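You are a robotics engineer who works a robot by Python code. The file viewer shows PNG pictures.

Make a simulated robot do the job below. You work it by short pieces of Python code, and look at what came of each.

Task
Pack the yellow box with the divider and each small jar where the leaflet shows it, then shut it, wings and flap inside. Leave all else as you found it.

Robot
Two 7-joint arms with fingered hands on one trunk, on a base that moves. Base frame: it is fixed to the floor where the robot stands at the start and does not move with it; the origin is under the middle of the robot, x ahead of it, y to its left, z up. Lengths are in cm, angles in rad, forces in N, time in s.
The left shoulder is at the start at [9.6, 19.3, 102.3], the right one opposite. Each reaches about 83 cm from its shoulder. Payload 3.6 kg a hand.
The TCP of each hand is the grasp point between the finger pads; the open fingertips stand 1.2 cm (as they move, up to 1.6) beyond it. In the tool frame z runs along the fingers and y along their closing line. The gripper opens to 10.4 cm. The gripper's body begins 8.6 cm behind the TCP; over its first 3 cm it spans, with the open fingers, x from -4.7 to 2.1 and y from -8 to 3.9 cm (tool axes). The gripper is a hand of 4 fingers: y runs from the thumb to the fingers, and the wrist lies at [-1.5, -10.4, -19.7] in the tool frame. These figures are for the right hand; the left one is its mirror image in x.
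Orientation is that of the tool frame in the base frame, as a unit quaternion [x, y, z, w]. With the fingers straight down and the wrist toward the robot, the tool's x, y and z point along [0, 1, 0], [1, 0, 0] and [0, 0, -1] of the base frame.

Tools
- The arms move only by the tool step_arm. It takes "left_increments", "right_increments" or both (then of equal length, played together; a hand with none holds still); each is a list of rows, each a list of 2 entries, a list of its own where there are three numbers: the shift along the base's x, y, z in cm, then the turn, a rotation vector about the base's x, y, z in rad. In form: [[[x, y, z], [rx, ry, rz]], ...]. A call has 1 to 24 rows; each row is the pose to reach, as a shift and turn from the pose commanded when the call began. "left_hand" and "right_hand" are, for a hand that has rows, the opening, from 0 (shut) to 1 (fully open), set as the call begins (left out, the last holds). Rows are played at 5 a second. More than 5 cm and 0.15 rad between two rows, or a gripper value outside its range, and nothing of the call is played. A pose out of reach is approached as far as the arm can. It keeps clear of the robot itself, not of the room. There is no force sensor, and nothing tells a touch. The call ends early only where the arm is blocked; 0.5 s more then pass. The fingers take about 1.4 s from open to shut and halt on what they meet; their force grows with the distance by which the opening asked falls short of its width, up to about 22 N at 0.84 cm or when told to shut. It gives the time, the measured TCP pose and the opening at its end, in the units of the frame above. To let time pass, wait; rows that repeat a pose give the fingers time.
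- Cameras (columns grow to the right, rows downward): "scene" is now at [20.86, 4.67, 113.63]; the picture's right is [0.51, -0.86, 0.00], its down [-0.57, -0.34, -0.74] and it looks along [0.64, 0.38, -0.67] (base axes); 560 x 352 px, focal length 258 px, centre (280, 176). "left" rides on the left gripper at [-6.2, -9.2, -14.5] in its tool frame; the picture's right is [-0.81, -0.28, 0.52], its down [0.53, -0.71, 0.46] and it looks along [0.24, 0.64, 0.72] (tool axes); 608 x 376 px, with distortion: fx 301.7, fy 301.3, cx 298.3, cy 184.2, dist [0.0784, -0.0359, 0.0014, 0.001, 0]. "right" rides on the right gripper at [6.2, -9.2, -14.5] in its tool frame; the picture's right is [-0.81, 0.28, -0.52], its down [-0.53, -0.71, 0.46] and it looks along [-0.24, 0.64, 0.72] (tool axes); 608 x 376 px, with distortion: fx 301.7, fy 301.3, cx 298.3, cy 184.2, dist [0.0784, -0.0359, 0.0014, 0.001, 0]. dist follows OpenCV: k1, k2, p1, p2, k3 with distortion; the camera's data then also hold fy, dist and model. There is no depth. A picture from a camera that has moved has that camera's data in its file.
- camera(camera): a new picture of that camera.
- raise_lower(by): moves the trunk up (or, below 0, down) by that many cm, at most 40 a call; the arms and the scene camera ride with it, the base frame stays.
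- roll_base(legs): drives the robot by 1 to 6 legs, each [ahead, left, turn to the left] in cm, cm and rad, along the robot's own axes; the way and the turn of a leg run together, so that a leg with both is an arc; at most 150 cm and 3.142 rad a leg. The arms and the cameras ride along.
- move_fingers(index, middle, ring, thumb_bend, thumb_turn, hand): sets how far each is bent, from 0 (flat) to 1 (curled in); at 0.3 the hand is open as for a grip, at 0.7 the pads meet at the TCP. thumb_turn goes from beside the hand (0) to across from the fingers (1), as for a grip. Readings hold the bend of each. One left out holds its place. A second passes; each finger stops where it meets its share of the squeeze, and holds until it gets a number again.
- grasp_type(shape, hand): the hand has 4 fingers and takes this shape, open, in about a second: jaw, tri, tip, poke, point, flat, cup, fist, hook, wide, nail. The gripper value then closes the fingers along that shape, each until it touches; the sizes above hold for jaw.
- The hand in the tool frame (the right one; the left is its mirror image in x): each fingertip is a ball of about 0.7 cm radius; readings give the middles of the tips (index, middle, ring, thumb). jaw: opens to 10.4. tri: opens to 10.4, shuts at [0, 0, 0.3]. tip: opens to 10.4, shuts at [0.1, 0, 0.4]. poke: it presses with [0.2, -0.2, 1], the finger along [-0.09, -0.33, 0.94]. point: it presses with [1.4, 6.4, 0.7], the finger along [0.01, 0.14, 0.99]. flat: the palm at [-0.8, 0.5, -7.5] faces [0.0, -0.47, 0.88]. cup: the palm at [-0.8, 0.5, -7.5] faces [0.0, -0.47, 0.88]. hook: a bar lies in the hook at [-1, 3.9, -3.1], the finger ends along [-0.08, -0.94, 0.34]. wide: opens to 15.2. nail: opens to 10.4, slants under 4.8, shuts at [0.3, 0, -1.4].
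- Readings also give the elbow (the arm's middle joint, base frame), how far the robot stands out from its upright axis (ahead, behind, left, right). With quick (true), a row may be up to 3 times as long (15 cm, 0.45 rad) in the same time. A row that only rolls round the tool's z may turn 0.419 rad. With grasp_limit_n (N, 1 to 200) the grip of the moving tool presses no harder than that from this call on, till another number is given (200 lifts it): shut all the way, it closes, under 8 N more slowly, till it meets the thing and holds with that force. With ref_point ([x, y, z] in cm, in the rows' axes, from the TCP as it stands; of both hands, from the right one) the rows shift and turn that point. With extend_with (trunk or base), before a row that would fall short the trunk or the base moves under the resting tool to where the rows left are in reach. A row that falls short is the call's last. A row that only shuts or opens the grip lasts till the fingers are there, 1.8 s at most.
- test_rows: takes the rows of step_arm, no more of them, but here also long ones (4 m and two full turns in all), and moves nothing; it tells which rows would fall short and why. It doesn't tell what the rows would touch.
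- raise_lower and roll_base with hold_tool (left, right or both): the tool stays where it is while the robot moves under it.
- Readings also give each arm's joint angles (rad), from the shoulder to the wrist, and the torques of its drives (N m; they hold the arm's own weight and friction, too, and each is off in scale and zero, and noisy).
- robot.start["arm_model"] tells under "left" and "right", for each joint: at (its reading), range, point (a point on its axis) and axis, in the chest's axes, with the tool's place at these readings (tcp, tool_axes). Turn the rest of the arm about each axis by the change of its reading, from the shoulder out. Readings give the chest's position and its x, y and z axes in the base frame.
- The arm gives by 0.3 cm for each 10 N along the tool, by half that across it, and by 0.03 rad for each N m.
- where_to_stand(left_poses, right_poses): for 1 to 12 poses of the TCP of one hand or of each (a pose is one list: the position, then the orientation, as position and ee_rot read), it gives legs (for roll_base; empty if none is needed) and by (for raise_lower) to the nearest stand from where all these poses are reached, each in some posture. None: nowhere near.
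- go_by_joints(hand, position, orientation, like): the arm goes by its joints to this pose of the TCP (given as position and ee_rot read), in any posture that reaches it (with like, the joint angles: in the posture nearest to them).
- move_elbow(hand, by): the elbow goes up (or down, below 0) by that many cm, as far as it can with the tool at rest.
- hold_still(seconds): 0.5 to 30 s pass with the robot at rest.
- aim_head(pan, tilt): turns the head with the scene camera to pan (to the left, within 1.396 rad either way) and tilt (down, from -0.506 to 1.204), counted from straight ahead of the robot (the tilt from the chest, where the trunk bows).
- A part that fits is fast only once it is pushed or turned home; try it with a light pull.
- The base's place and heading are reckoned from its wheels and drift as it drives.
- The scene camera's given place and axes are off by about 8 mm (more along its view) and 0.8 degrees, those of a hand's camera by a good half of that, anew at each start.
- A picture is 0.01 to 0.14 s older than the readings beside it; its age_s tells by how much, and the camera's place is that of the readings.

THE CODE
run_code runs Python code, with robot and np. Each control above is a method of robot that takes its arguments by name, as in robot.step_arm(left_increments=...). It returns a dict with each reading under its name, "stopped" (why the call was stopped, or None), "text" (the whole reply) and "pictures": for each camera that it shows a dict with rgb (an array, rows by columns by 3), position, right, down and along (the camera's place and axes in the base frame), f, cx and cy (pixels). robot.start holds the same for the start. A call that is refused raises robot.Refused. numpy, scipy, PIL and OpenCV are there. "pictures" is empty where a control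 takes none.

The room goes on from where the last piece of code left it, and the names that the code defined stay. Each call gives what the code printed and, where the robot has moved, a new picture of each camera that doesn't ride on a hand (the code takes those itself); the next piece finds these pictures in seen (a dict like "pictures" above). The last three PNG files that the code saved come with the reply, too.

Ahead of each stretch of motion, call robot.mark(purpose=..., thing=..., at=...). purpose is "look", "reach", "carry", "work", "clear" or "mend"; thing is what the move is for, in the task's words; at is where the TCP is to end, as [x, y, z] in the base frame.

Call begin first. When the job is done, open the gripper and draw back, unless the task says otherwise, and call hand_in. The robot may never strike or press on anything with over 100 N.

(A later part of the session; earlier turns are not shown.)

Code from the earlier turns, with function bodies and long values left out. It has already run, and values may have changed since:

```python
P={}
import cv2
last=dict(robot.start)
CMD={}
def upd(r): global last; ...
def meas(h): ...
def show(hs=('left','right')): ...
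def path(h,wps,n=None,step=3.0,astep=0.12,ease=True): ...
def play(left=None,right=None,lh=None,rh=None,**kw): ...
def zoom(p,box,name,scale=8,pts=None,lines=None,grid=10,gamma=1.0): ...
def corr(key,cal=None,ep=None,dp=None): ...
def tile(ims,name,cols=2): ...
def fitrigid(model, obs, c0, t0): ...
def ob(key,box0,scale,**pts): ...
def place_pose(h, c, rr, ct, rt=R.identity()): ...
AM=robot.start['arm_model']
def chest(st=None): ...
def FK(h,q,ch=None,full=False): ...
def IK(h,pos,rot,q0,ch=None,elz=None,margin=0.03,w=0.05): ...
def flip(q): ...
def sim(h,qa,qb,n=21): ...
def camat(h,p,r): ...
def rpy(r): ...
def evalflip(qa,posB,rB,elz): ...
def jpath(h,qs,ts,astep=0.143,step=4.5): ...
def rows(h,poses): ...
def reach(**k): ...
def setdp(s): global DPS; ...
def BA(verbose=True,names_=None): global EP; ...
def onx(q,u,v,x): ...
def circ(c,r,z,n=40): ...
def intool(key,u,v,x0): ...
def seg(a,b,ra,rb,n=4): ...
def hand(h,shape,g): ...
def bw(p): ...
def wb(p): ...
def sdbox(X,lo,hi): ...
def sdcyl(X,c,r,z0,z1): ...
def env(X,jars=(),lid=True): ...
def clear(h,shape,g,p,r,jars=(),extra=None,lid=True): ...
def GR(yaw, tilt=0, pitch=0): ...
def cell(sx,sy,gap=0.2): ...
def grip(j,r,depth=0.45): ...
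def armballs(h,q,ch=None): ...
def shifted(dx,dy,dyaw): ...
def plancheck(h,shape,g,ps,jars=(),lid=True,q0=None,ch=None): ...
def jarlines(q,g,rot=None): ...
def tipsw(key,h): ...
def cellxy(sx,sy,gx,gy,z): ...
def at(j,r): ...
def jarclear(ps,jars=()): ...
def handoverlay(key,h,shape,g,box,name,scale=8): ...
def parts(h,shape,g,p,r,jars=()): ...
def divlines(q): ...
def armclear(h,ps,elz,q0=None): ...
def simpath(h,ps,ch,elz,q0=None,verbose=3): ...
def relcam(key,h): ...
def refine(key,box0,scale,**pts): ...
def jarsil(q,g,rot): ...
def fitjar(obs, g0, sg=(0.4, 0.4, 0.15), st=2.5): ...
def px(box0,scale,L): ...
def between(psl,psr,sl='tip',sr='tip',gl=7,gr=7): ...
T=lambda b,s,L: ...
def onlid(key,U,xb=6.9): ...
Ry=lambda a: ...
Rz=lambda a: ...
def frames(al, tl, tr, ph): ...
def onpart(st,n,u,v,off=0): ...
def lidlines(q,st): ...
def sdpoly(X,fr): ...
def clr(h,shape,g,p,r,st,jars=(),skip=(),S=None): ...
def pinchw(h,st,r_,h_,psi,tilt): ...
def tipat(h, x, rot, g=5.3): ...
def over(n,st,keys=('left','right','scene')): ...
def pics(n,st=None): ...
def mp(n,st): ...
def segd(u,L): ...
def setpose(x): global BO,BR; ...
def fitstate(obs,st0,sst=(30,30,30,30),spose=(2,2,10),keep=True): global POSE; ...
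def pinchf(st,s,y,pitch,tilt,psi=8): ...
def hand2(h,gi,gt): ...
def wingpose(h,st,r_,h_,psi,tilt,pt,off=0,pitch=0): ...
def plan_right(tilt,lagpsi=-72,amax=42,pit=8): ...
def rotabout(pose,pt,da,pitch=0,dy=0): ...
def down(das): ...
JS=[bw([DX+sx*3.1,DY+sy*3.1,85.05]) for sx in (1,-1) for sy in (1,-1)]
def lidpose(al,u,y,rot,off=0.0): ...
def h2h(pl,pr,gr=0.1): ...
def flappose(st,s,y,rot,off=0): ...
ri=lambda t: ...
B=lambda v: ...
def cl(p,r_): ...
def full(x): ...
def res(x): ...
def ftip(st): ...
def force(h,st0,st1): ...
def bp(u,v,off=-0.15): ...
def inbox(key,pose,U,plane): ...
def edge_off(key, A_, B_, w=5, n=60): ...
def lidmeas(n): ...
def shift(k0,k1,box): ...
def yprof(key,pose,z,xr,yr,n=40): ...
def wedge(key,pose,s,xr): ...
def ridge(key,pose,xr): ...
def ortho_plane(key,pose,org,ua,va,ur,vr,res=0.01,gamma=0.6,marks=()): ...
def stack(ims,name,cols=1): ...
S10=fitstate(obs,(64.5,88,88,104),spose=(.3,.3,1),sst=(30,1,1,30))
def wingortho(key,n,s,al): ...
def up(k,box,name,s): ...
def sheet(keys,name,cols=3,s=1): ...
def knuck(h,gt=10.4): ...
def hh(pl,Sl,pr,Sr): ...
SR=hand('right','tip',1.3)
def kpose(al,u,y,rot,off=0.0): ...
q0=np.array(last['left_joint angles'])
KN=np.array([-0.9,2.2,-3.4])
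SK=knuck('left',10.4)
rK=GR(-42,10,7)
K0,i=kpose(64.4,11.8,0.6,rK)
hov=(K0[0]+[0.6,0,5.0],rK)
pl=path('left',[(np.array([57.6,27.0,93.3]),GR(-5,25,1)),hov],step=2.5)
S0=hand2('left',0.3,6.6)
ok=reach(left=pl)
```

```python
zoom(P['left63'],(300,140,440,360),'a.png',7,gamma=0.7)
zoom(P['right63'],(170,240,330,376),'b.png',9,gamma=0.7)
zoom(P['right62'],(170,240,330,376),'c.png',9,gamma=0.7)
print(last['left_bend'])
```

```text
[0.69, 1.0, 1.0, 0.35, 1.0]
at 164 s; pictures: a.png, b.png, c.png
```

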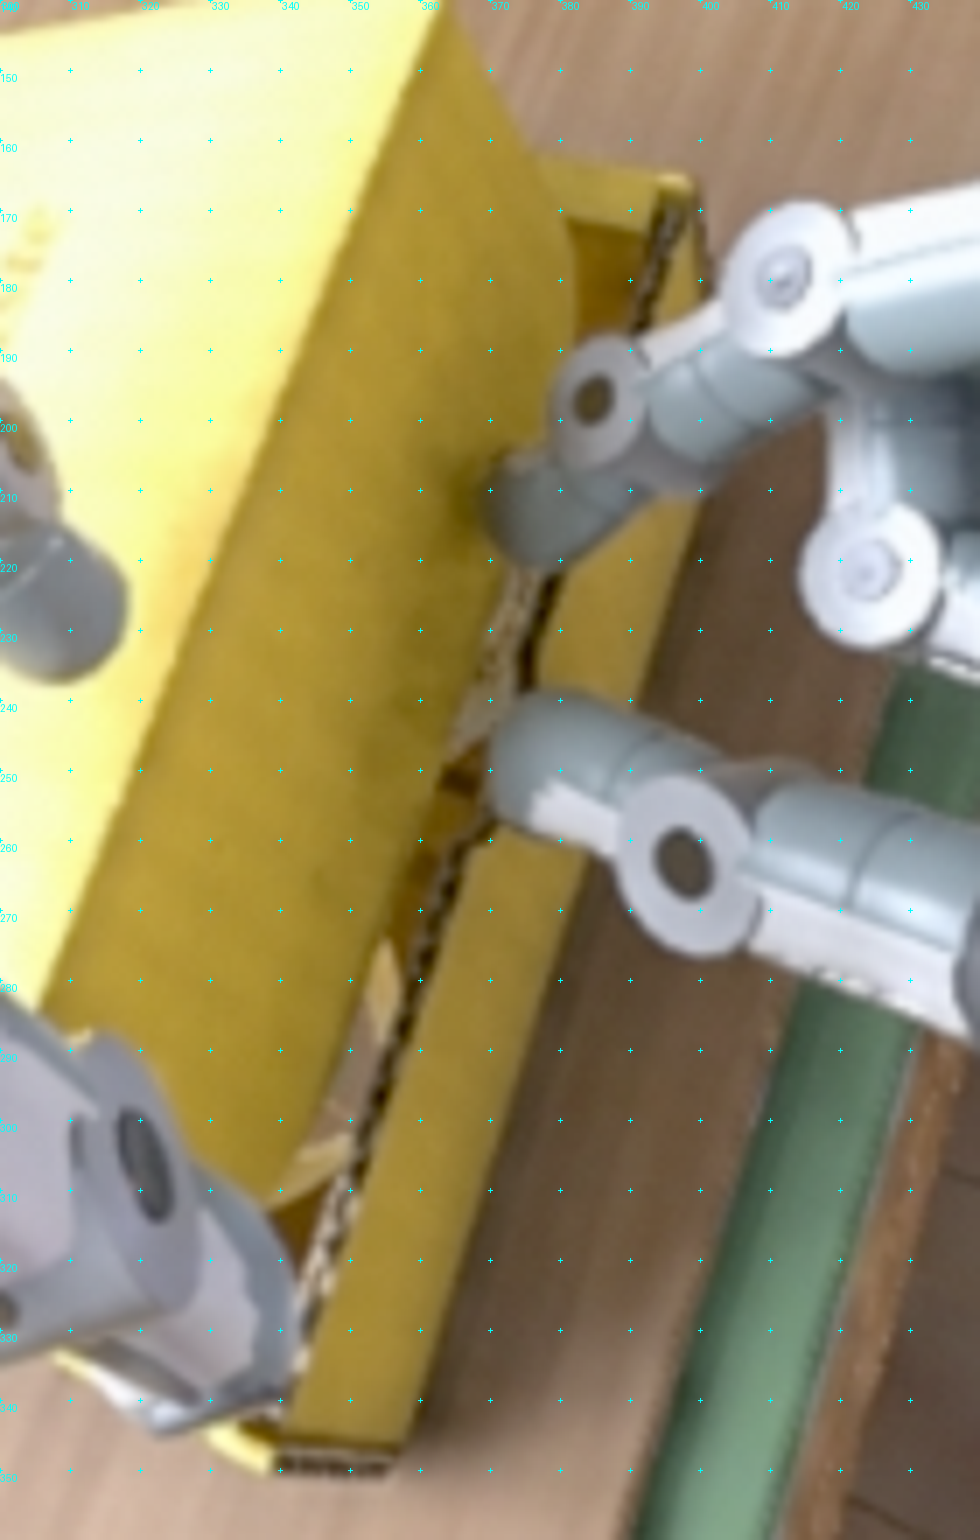

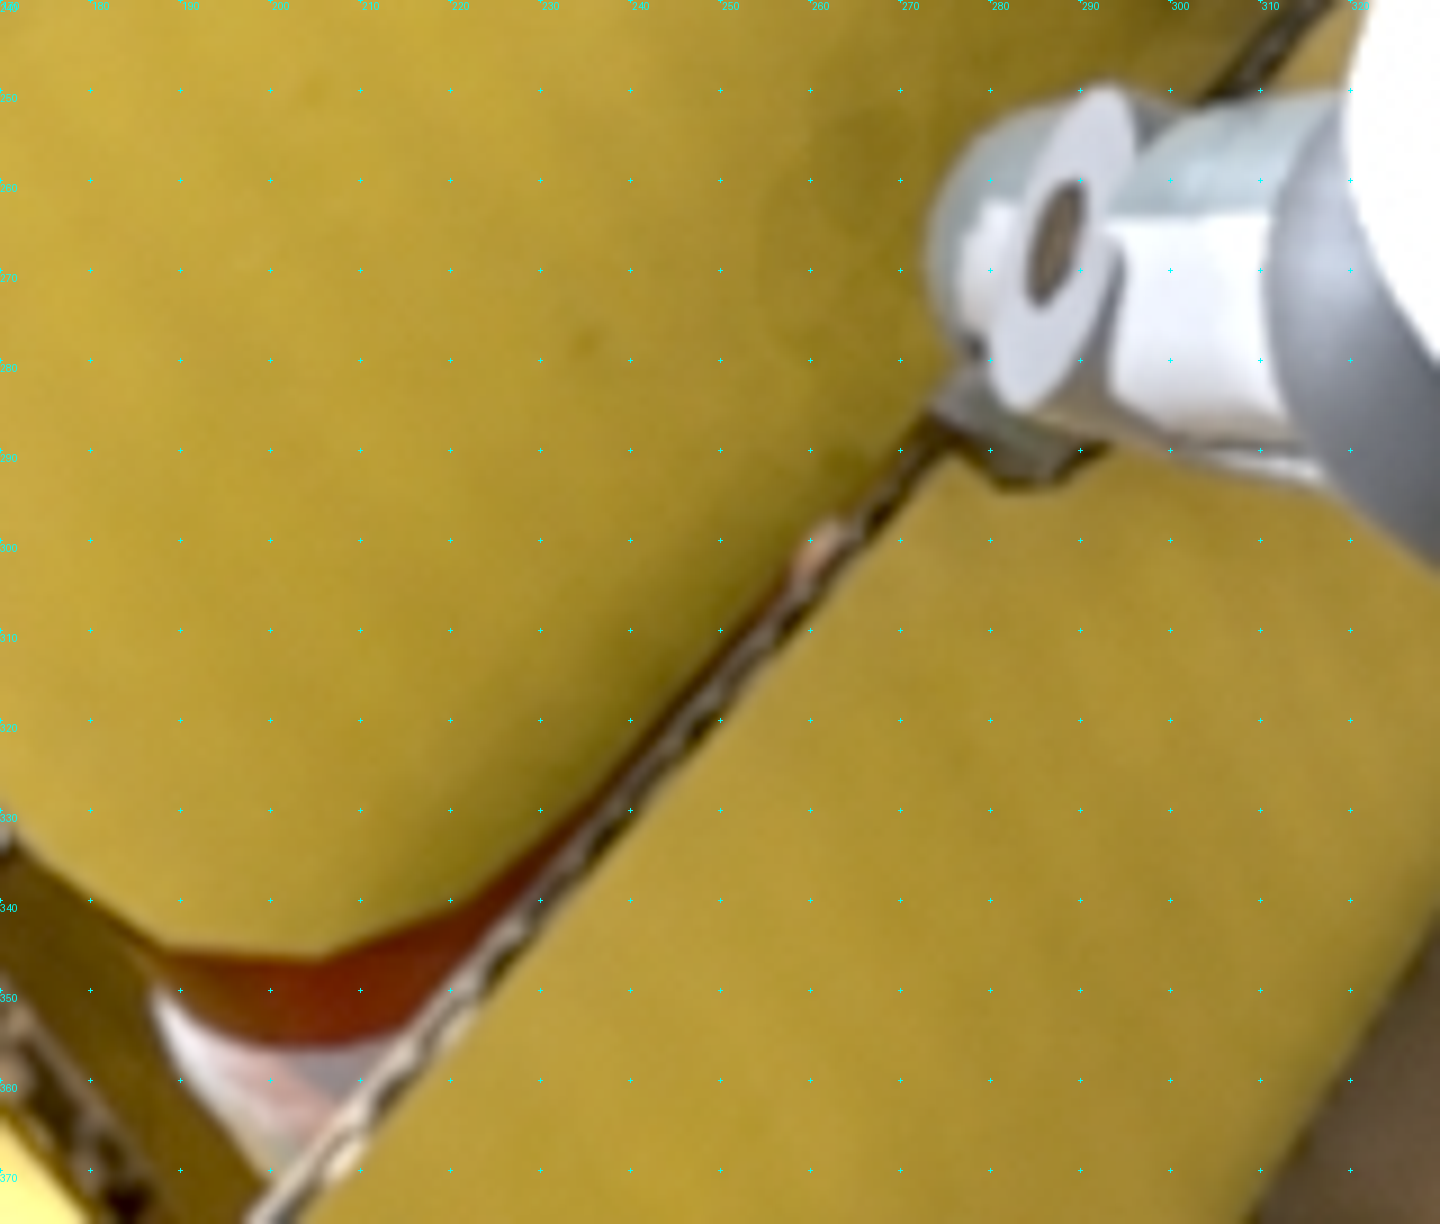

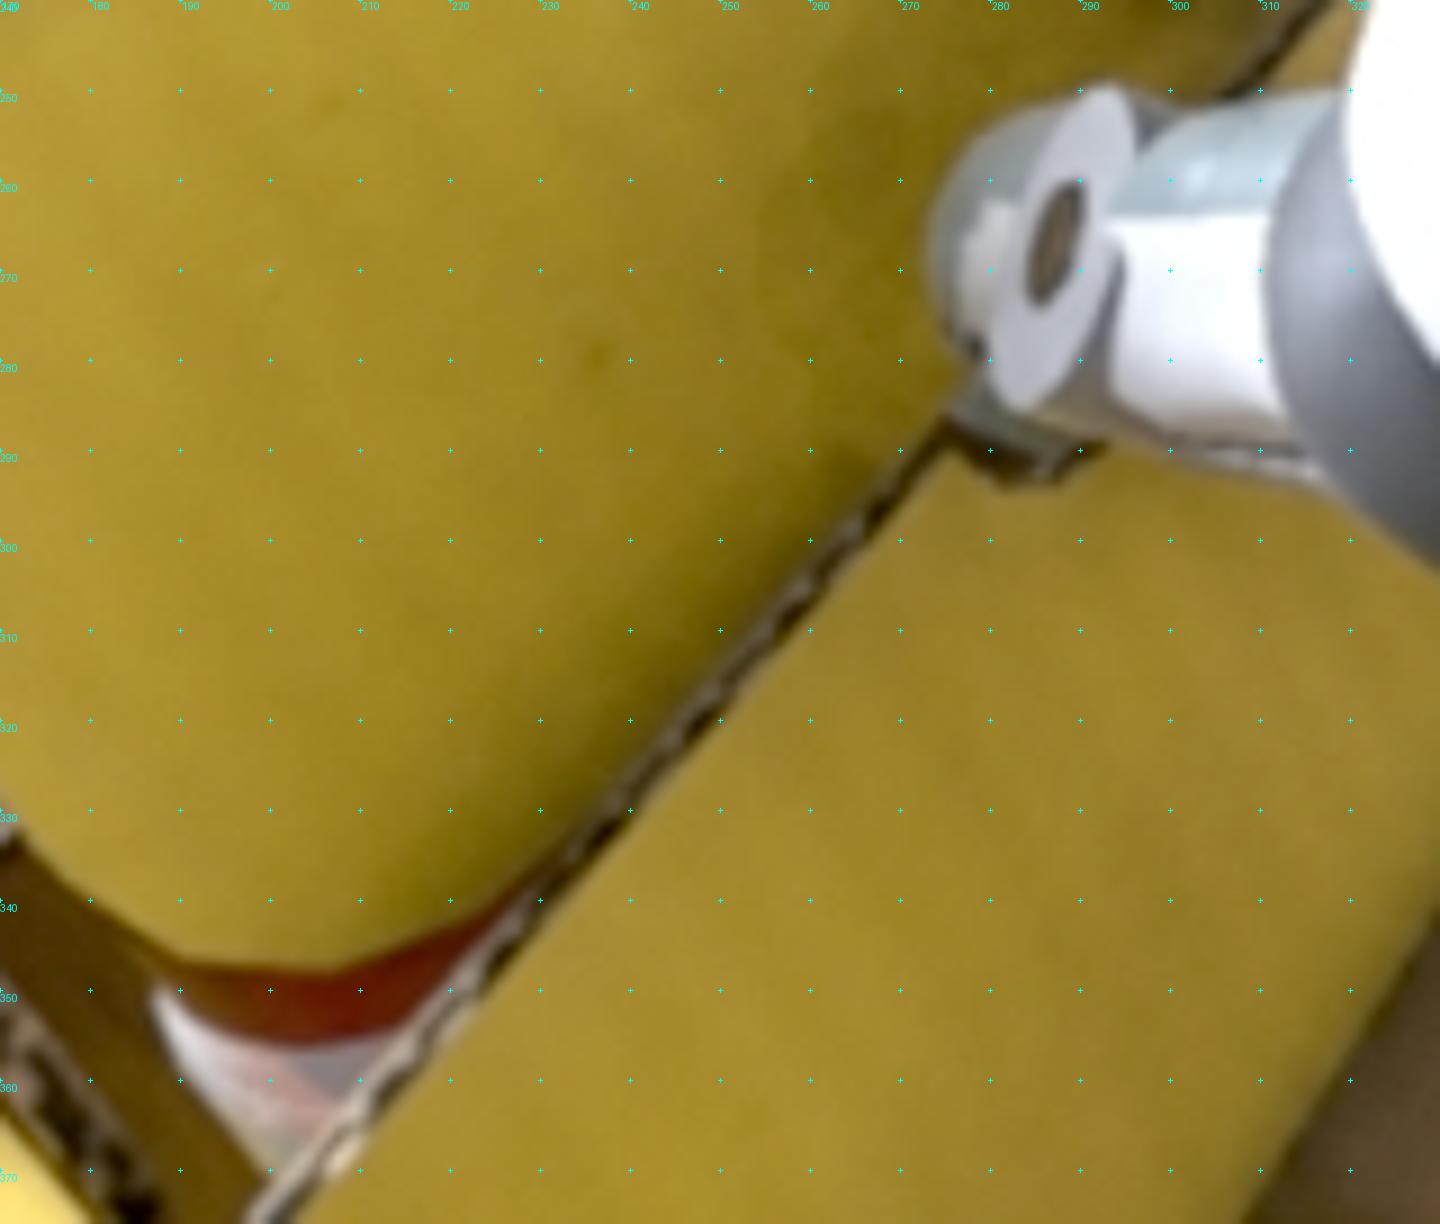

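```python
st=(63.4,88,88,104.8)
zoom(P['left63'],(250,120,440,360),'a.png',6,gamma=0.7,lines=lidlines(corr('left63'),st),grid=0)
zoom(P['right63'],(80,120,380,376),'b.png',5,gamma=0.7,lines=lidlines(corr('right63'),st),grid=0)
```

```text
at 164 s; pictures: a.png, b.png
```

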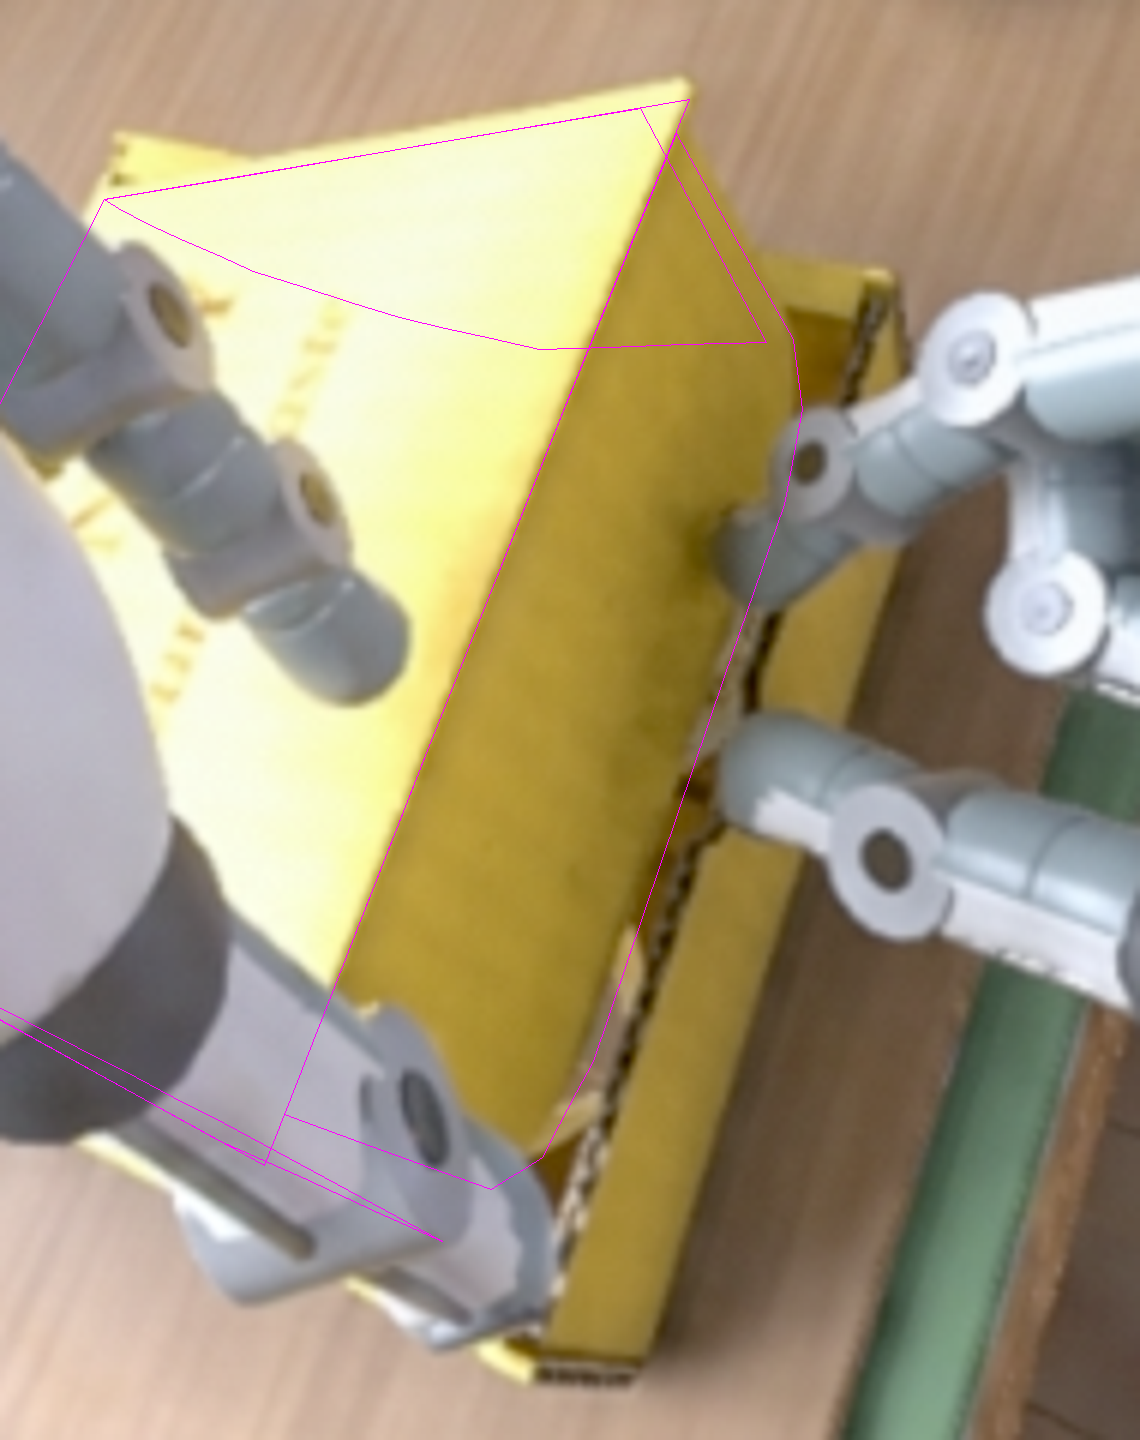

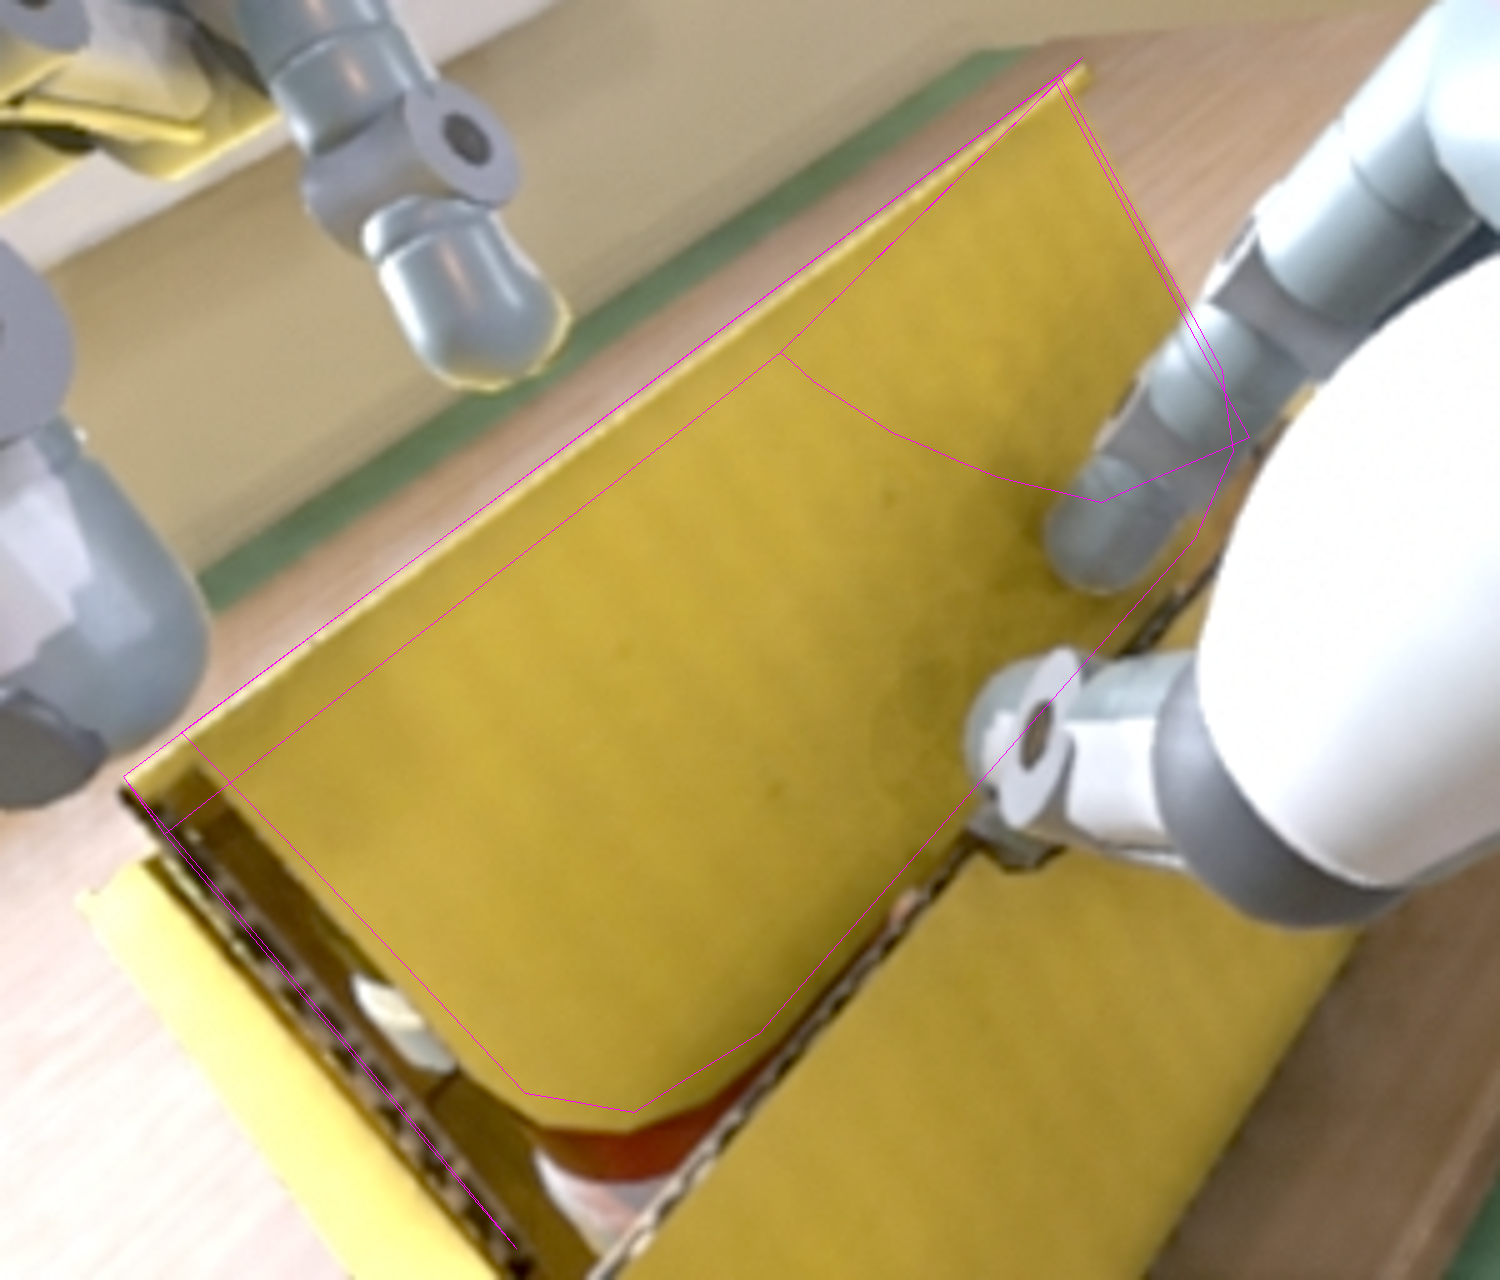

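```python
upd(robot.move_fingers(index=1.0,hand='left')); show(['left']); print(last['left_bend'])
pics(64); REF=P['left64']['state']
up('right64',(0,0,608,376),'v_right.png',2); up('scene64',(140,60,420,280),'v_scene.png',4)
```

```text
t 164.9 stopped None
left [53.33 27.03 93.92] rpy [-10.08   6.76 -42.01] cmd [53.4  27.01 93.9 ] gap 4.55 fingers elbow [36.47, 61.46, 114.36] 
   q [-0.412, 2.396, 1.316, 1.962, 1.861, -0.984, 0.531] tips [[-0.67, 0.09, 0.29], [0.73, -0.15, -5.83], [2.59, -0.41, -6.61], [0.3, -5.93, 0.2]]
[0.72, 1.0, 1.0, 0.33, 0.99]
at 165 s; pictures: scene, scene64.png, v_right.png, v_scene.png
```

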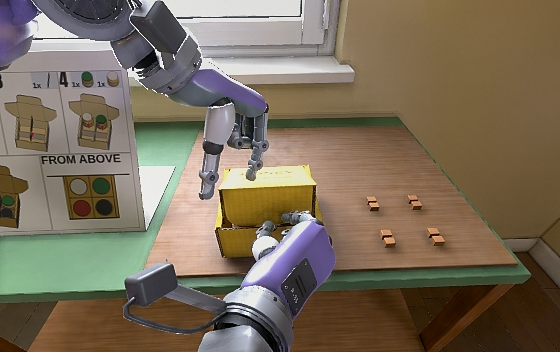

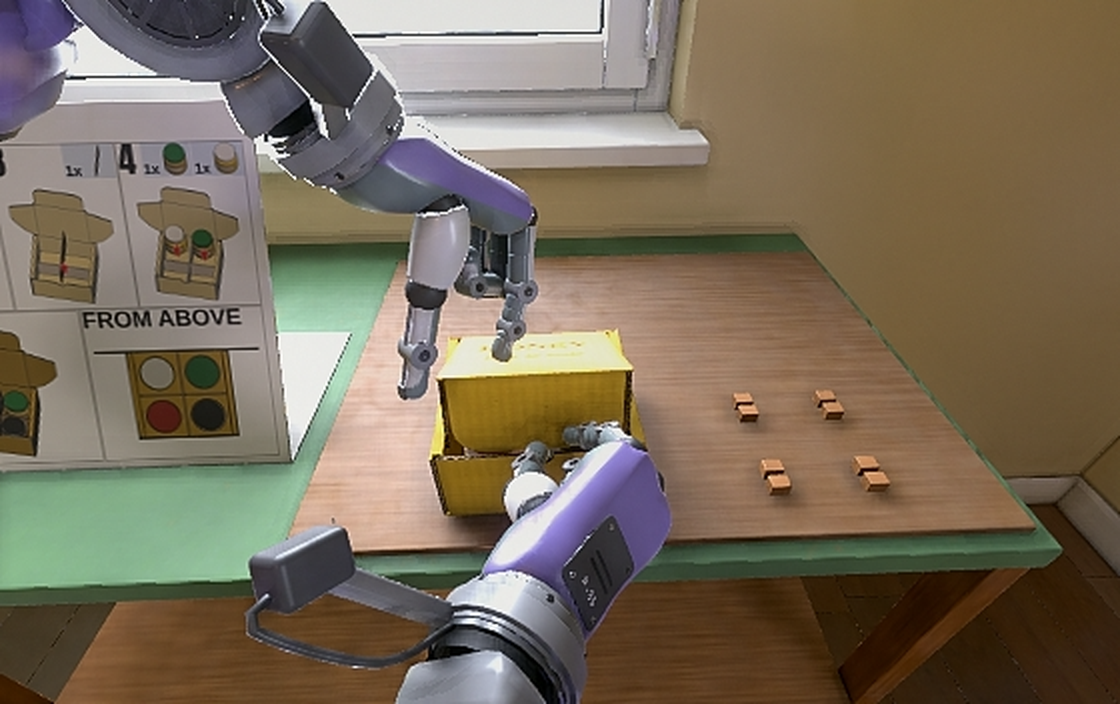

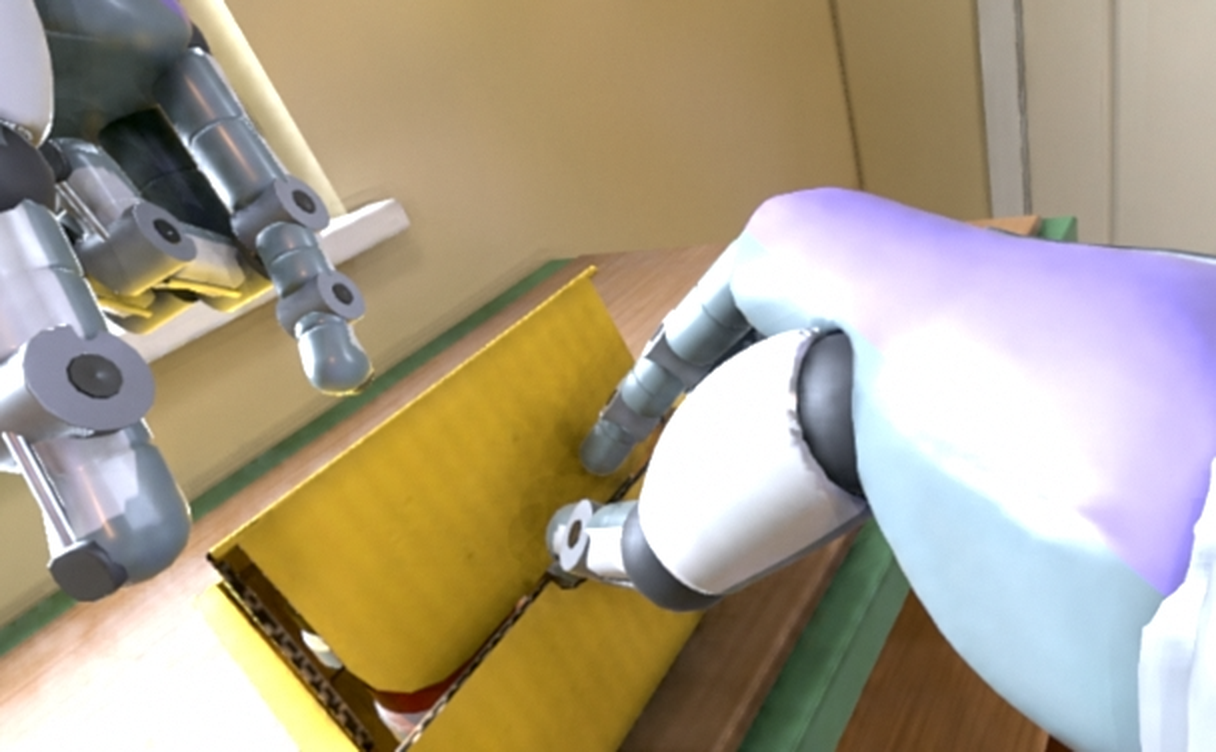

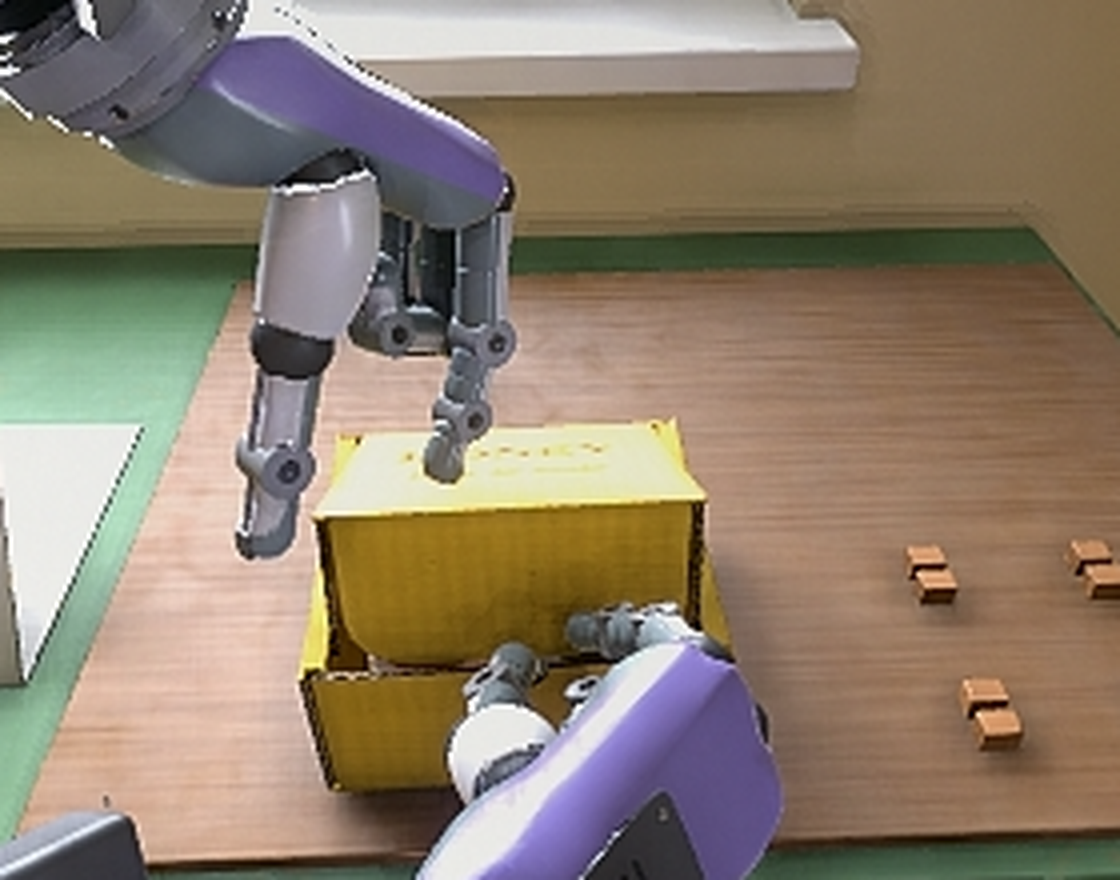

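```python
print(last['text']); print(REF['left_bend'],REF['left_fingertips'])
```

```text
taken
[0.72, 1.0, 1.0, 0.33, 0.99] [[-0.67, 0.09, 0.29], [0.73, -0.15, -5.83], [2.59, -0.41, -6.61], [0.3, -5.93, 0.2]]
at 165 s; pictures: none, as the robot has not moved
```

```python
r=robot.move_fingers(index=1.0,hand='left'); print(r['text']); upd(r); show(['left']); print(last['left_bend'])
```

```text
time_s: 166.2
left_position: [53.33, 27.03, 93.92]
left_ee_rot: [0.906, 0.409, -0.104, -0.018]
left_finger_gap: 3.96
left_shape: fingers
left_bend: [0.75, 1.0, 1.0, 0.33, 0.99]
left_fingertips: [[-0.46, -0.55, -0.15], [0.73, -0.15, -5.83], [2.59, -0.41, -6.61], [0.3, -5.93, 0.2]]
left_joint angles: [-0.412, 2.396, 1.316, 1.962, 1.861, -0.984, 0.531]
left_joint torques: [12.21, 2.97, 7.91, -1.39, -0.16, 0.51, 0.27]
left_elbow: [36.47, 61.46, 114.36]
right_position: [50.22, 23.02, 87.64]
right_ee_rot: [0.839, 0.213, 0.5, -0.002]
right_finger_gap: 1.3
right_shape: tip
right_bend: [0.64, 0.93, 0.95, 0.65, 1.0]
right_fingertips: [[-0.07, 1.34, 0.46], [-0.86, -0.43, -4.76], [-2.48, -0.68, -5.45], [-0.02, -1.41, 0.29]]
right_joint angles: [0.972, -0.03, -1.127, 2.332, -1.157, -1.974, 1.784]
right_joint torques: [5.9, -4.67, 1.73, 3.26, -0.55, 0.65, 0.01]
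right_elbow: [25.95, 7.59, 73.43]
trunk travel left (down, up): [-25.5, 28.1]
robot x, y, heading: [5.38, 23.37, -0.001]
stands out: [55.3, 29.2, 45.1, 26.0]
chest position: [13.2, 23.15, 103.76]
chest axes: [[0.8026, -0.0012, -0.5965], [0.0015, 1.0, 0.0], [0.5965, -0.0009, 0.8026]]
head pan, tilt: [0.002, 0.702]
t 166.2 stopped None
left [53.33 27.03 93.92] rpy [-10.08   6.76 -42.01] cmd [53.4  27.01 93.9 ] gap 3.96 fingers elbow [36.47, 61.46, 114.36] 
   q [-0.412, 2.396, 1.316, 1.962, 1.861, -0.984, 0.531] tips [[-0.46, -0.55, -0.15], [0.73, -0.15, -5.83], [2.59, -0.41, -6.61], [0.3, -5.93, 0.2]]
[0.75, 1.0, 1.0, 0.33, 0.99]
at 166 s; pictures: scene
```

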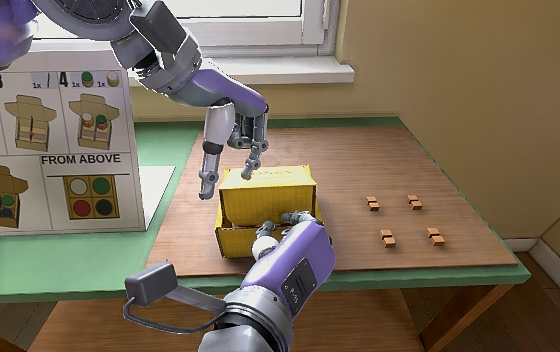

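```python
upd(robot.grasp_type(shape='fist',hand='left')); show(['left']); print(last['left_bend'])
pics(65); REF=P['left65']['state']; print(REF['left_fingertips'])
up('right65',(0,0,608,376),'v_right.png',2); up('scene65',(140,60,420,280),'v_scene.png',4); up('left65',(0,0,608,376),'v_left.png',2)
```

```text
t 167.8 stopped None
left [53.33 27.03 93.93] rpy [-10.08   6.76 -42.01] cmd [53.4  27.01 93.9 ] gap 0.0 fist elbow [36.47, 61.46, 114.36] 
   q [-0.412, 2.396, 1.316, 1.962, 1.861, -0.984, 0.531] tips [[-0.55, -0.63, -5.43], [1.14, -0.76, -5.46], [2.56, -1.0, -6.07], [-2.02, 1.93, -1.79]]
[0.97, 0.99, 0.98, 0.87, 0.66]
[[-0.55, -0.63, -5.43], [1.14, -0.76, -5.46], [2.56, -1.0, -6.07], [-2.02, 1.93, -1.79]]
at 168 s; pictures: scene, v_right.png, v_scene.png, v_left.png
```

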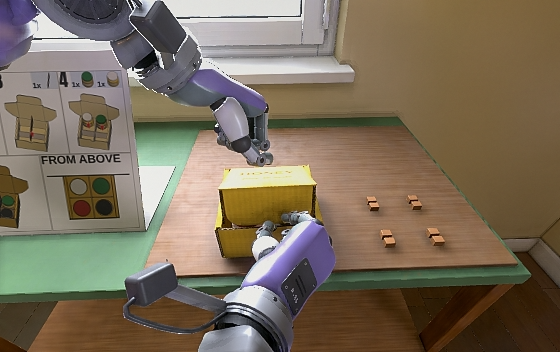

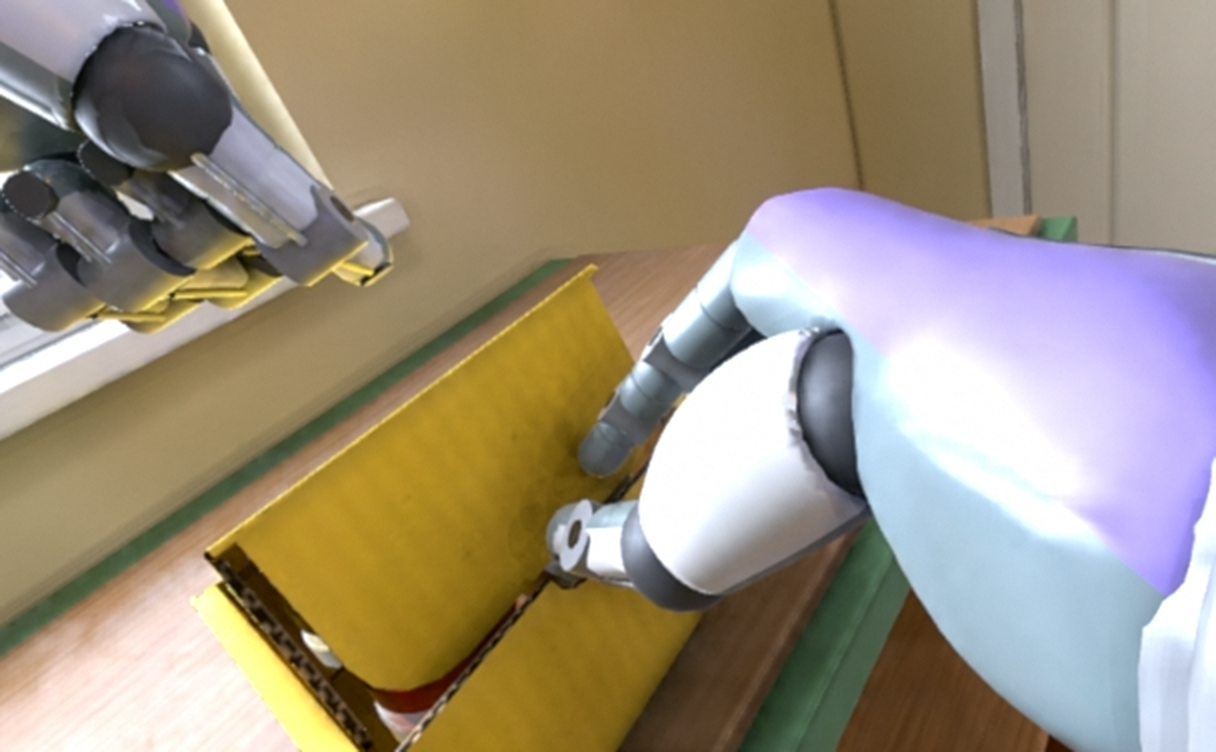

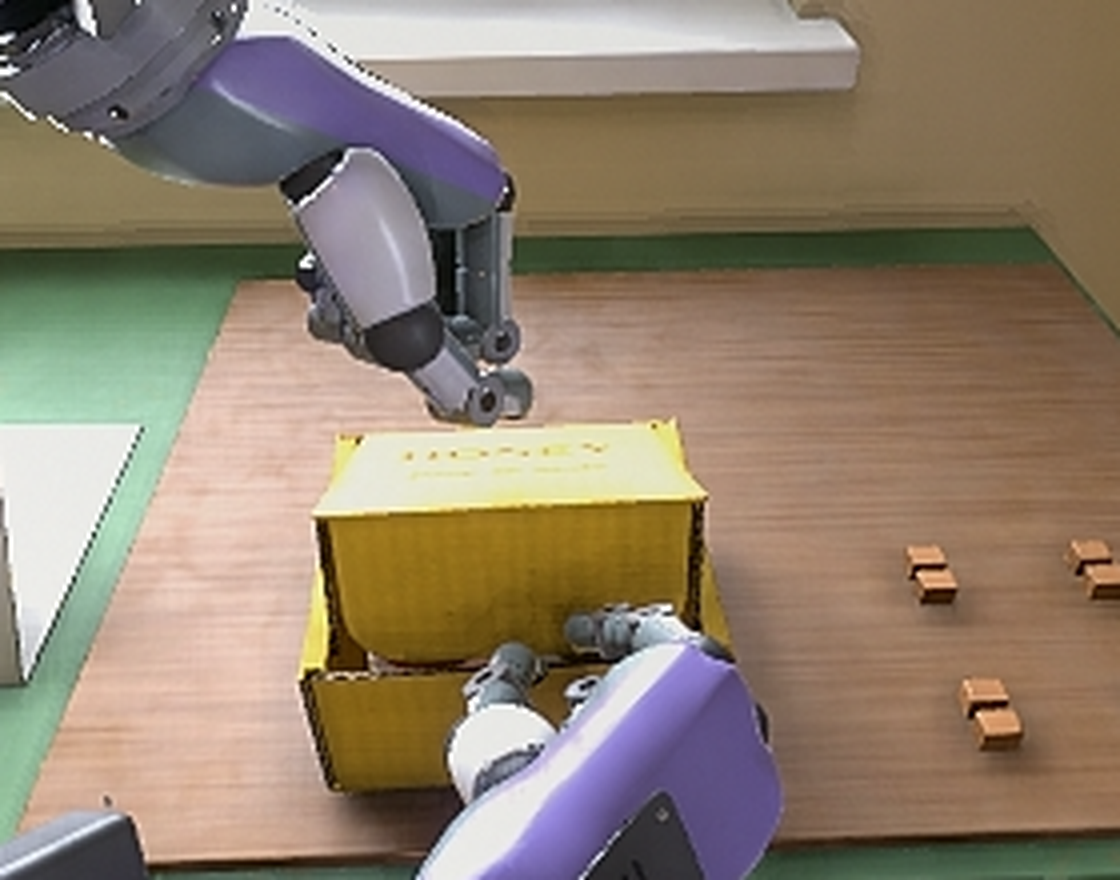

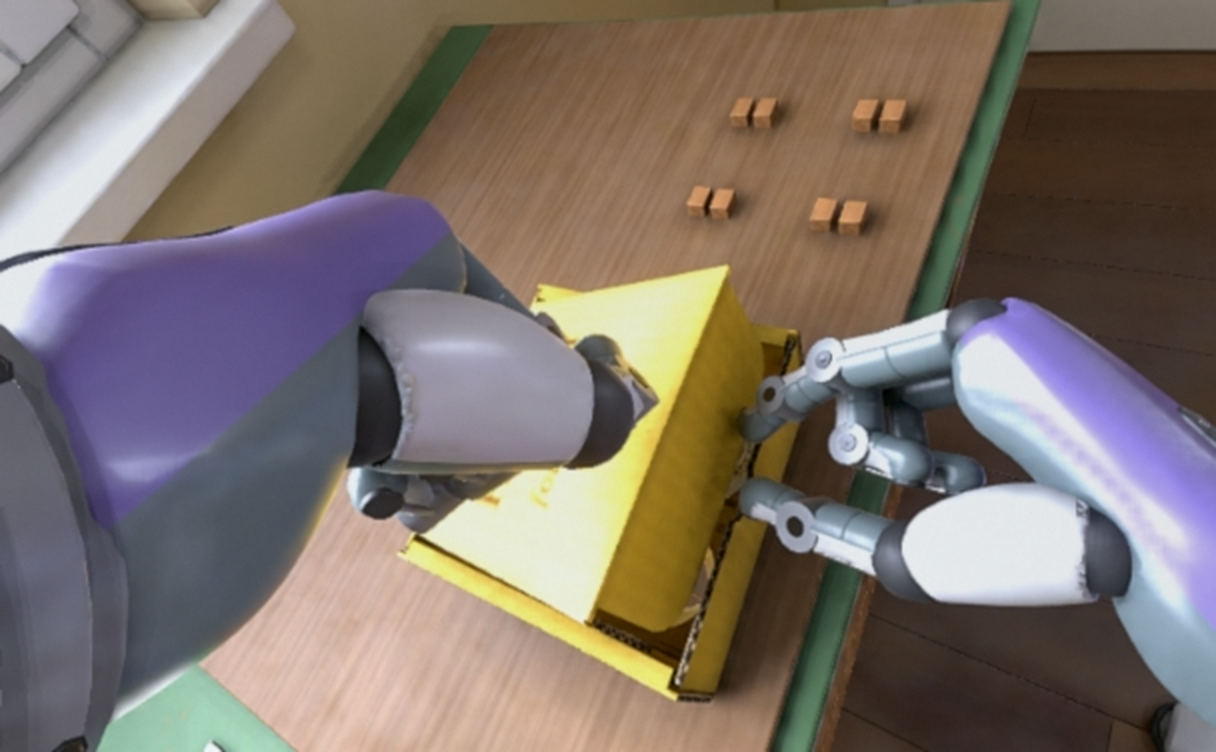

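```python
zoom(P['left65'],(190,255,370,360),'a.png',9,gamma=0.8,grid=0)
zoom(P['scene65'],(205,160,335,265),'b.png',11,gamma=0.8,grid=0)
def ray(q,uv):
    if q.get('dist') is not None:
        K=np.array([[q['f'],0,q['cx']],[0,q['fy'],q['cy']],[0,0,1]]); x=cv2.undistortPoints(np.array([[uv]],float),K,np.array(q['dist'],float))[0,0]
    else: x=np.array([uv[0]-q['cx'],uv[1]-q['cy']])/q['f']
    d=np.array(q['along'])+x[0]*np.array(q['right'])+x[1]*np.array(q['down']); return np.array(q['position']),d/np.linalg.norm(d)
def tri2(obs):
    A=np.zeros((3,3));b=np.zeros(3)
    for k,uv in obs:
        o,d=ray(corr(k),uv); M=np.eye(3)-np.outer(d,d); A+=M;b+=M@o
    return np.linalg.solve(A,b)
pL,rL_=meas('left') if callable(meas) else None
for nm,o in dict(ip=[('right65',(171,104)),('scene65',(261.75,160))],mc=[('right65',(77,50)),('scene65',(241,144.5))]).items():
    X=tri2(o); print(nm,X.round(1),rL_.inv().apply(X-pL).round(2))
```

```text
ip [51.9 24.9 97. ] [-3.05  0.03 -2.59]
mc [51.  27.  99.7] [-2.52 -2.36 -5.22]
at 168 s; pictures: a.png, b.png
```

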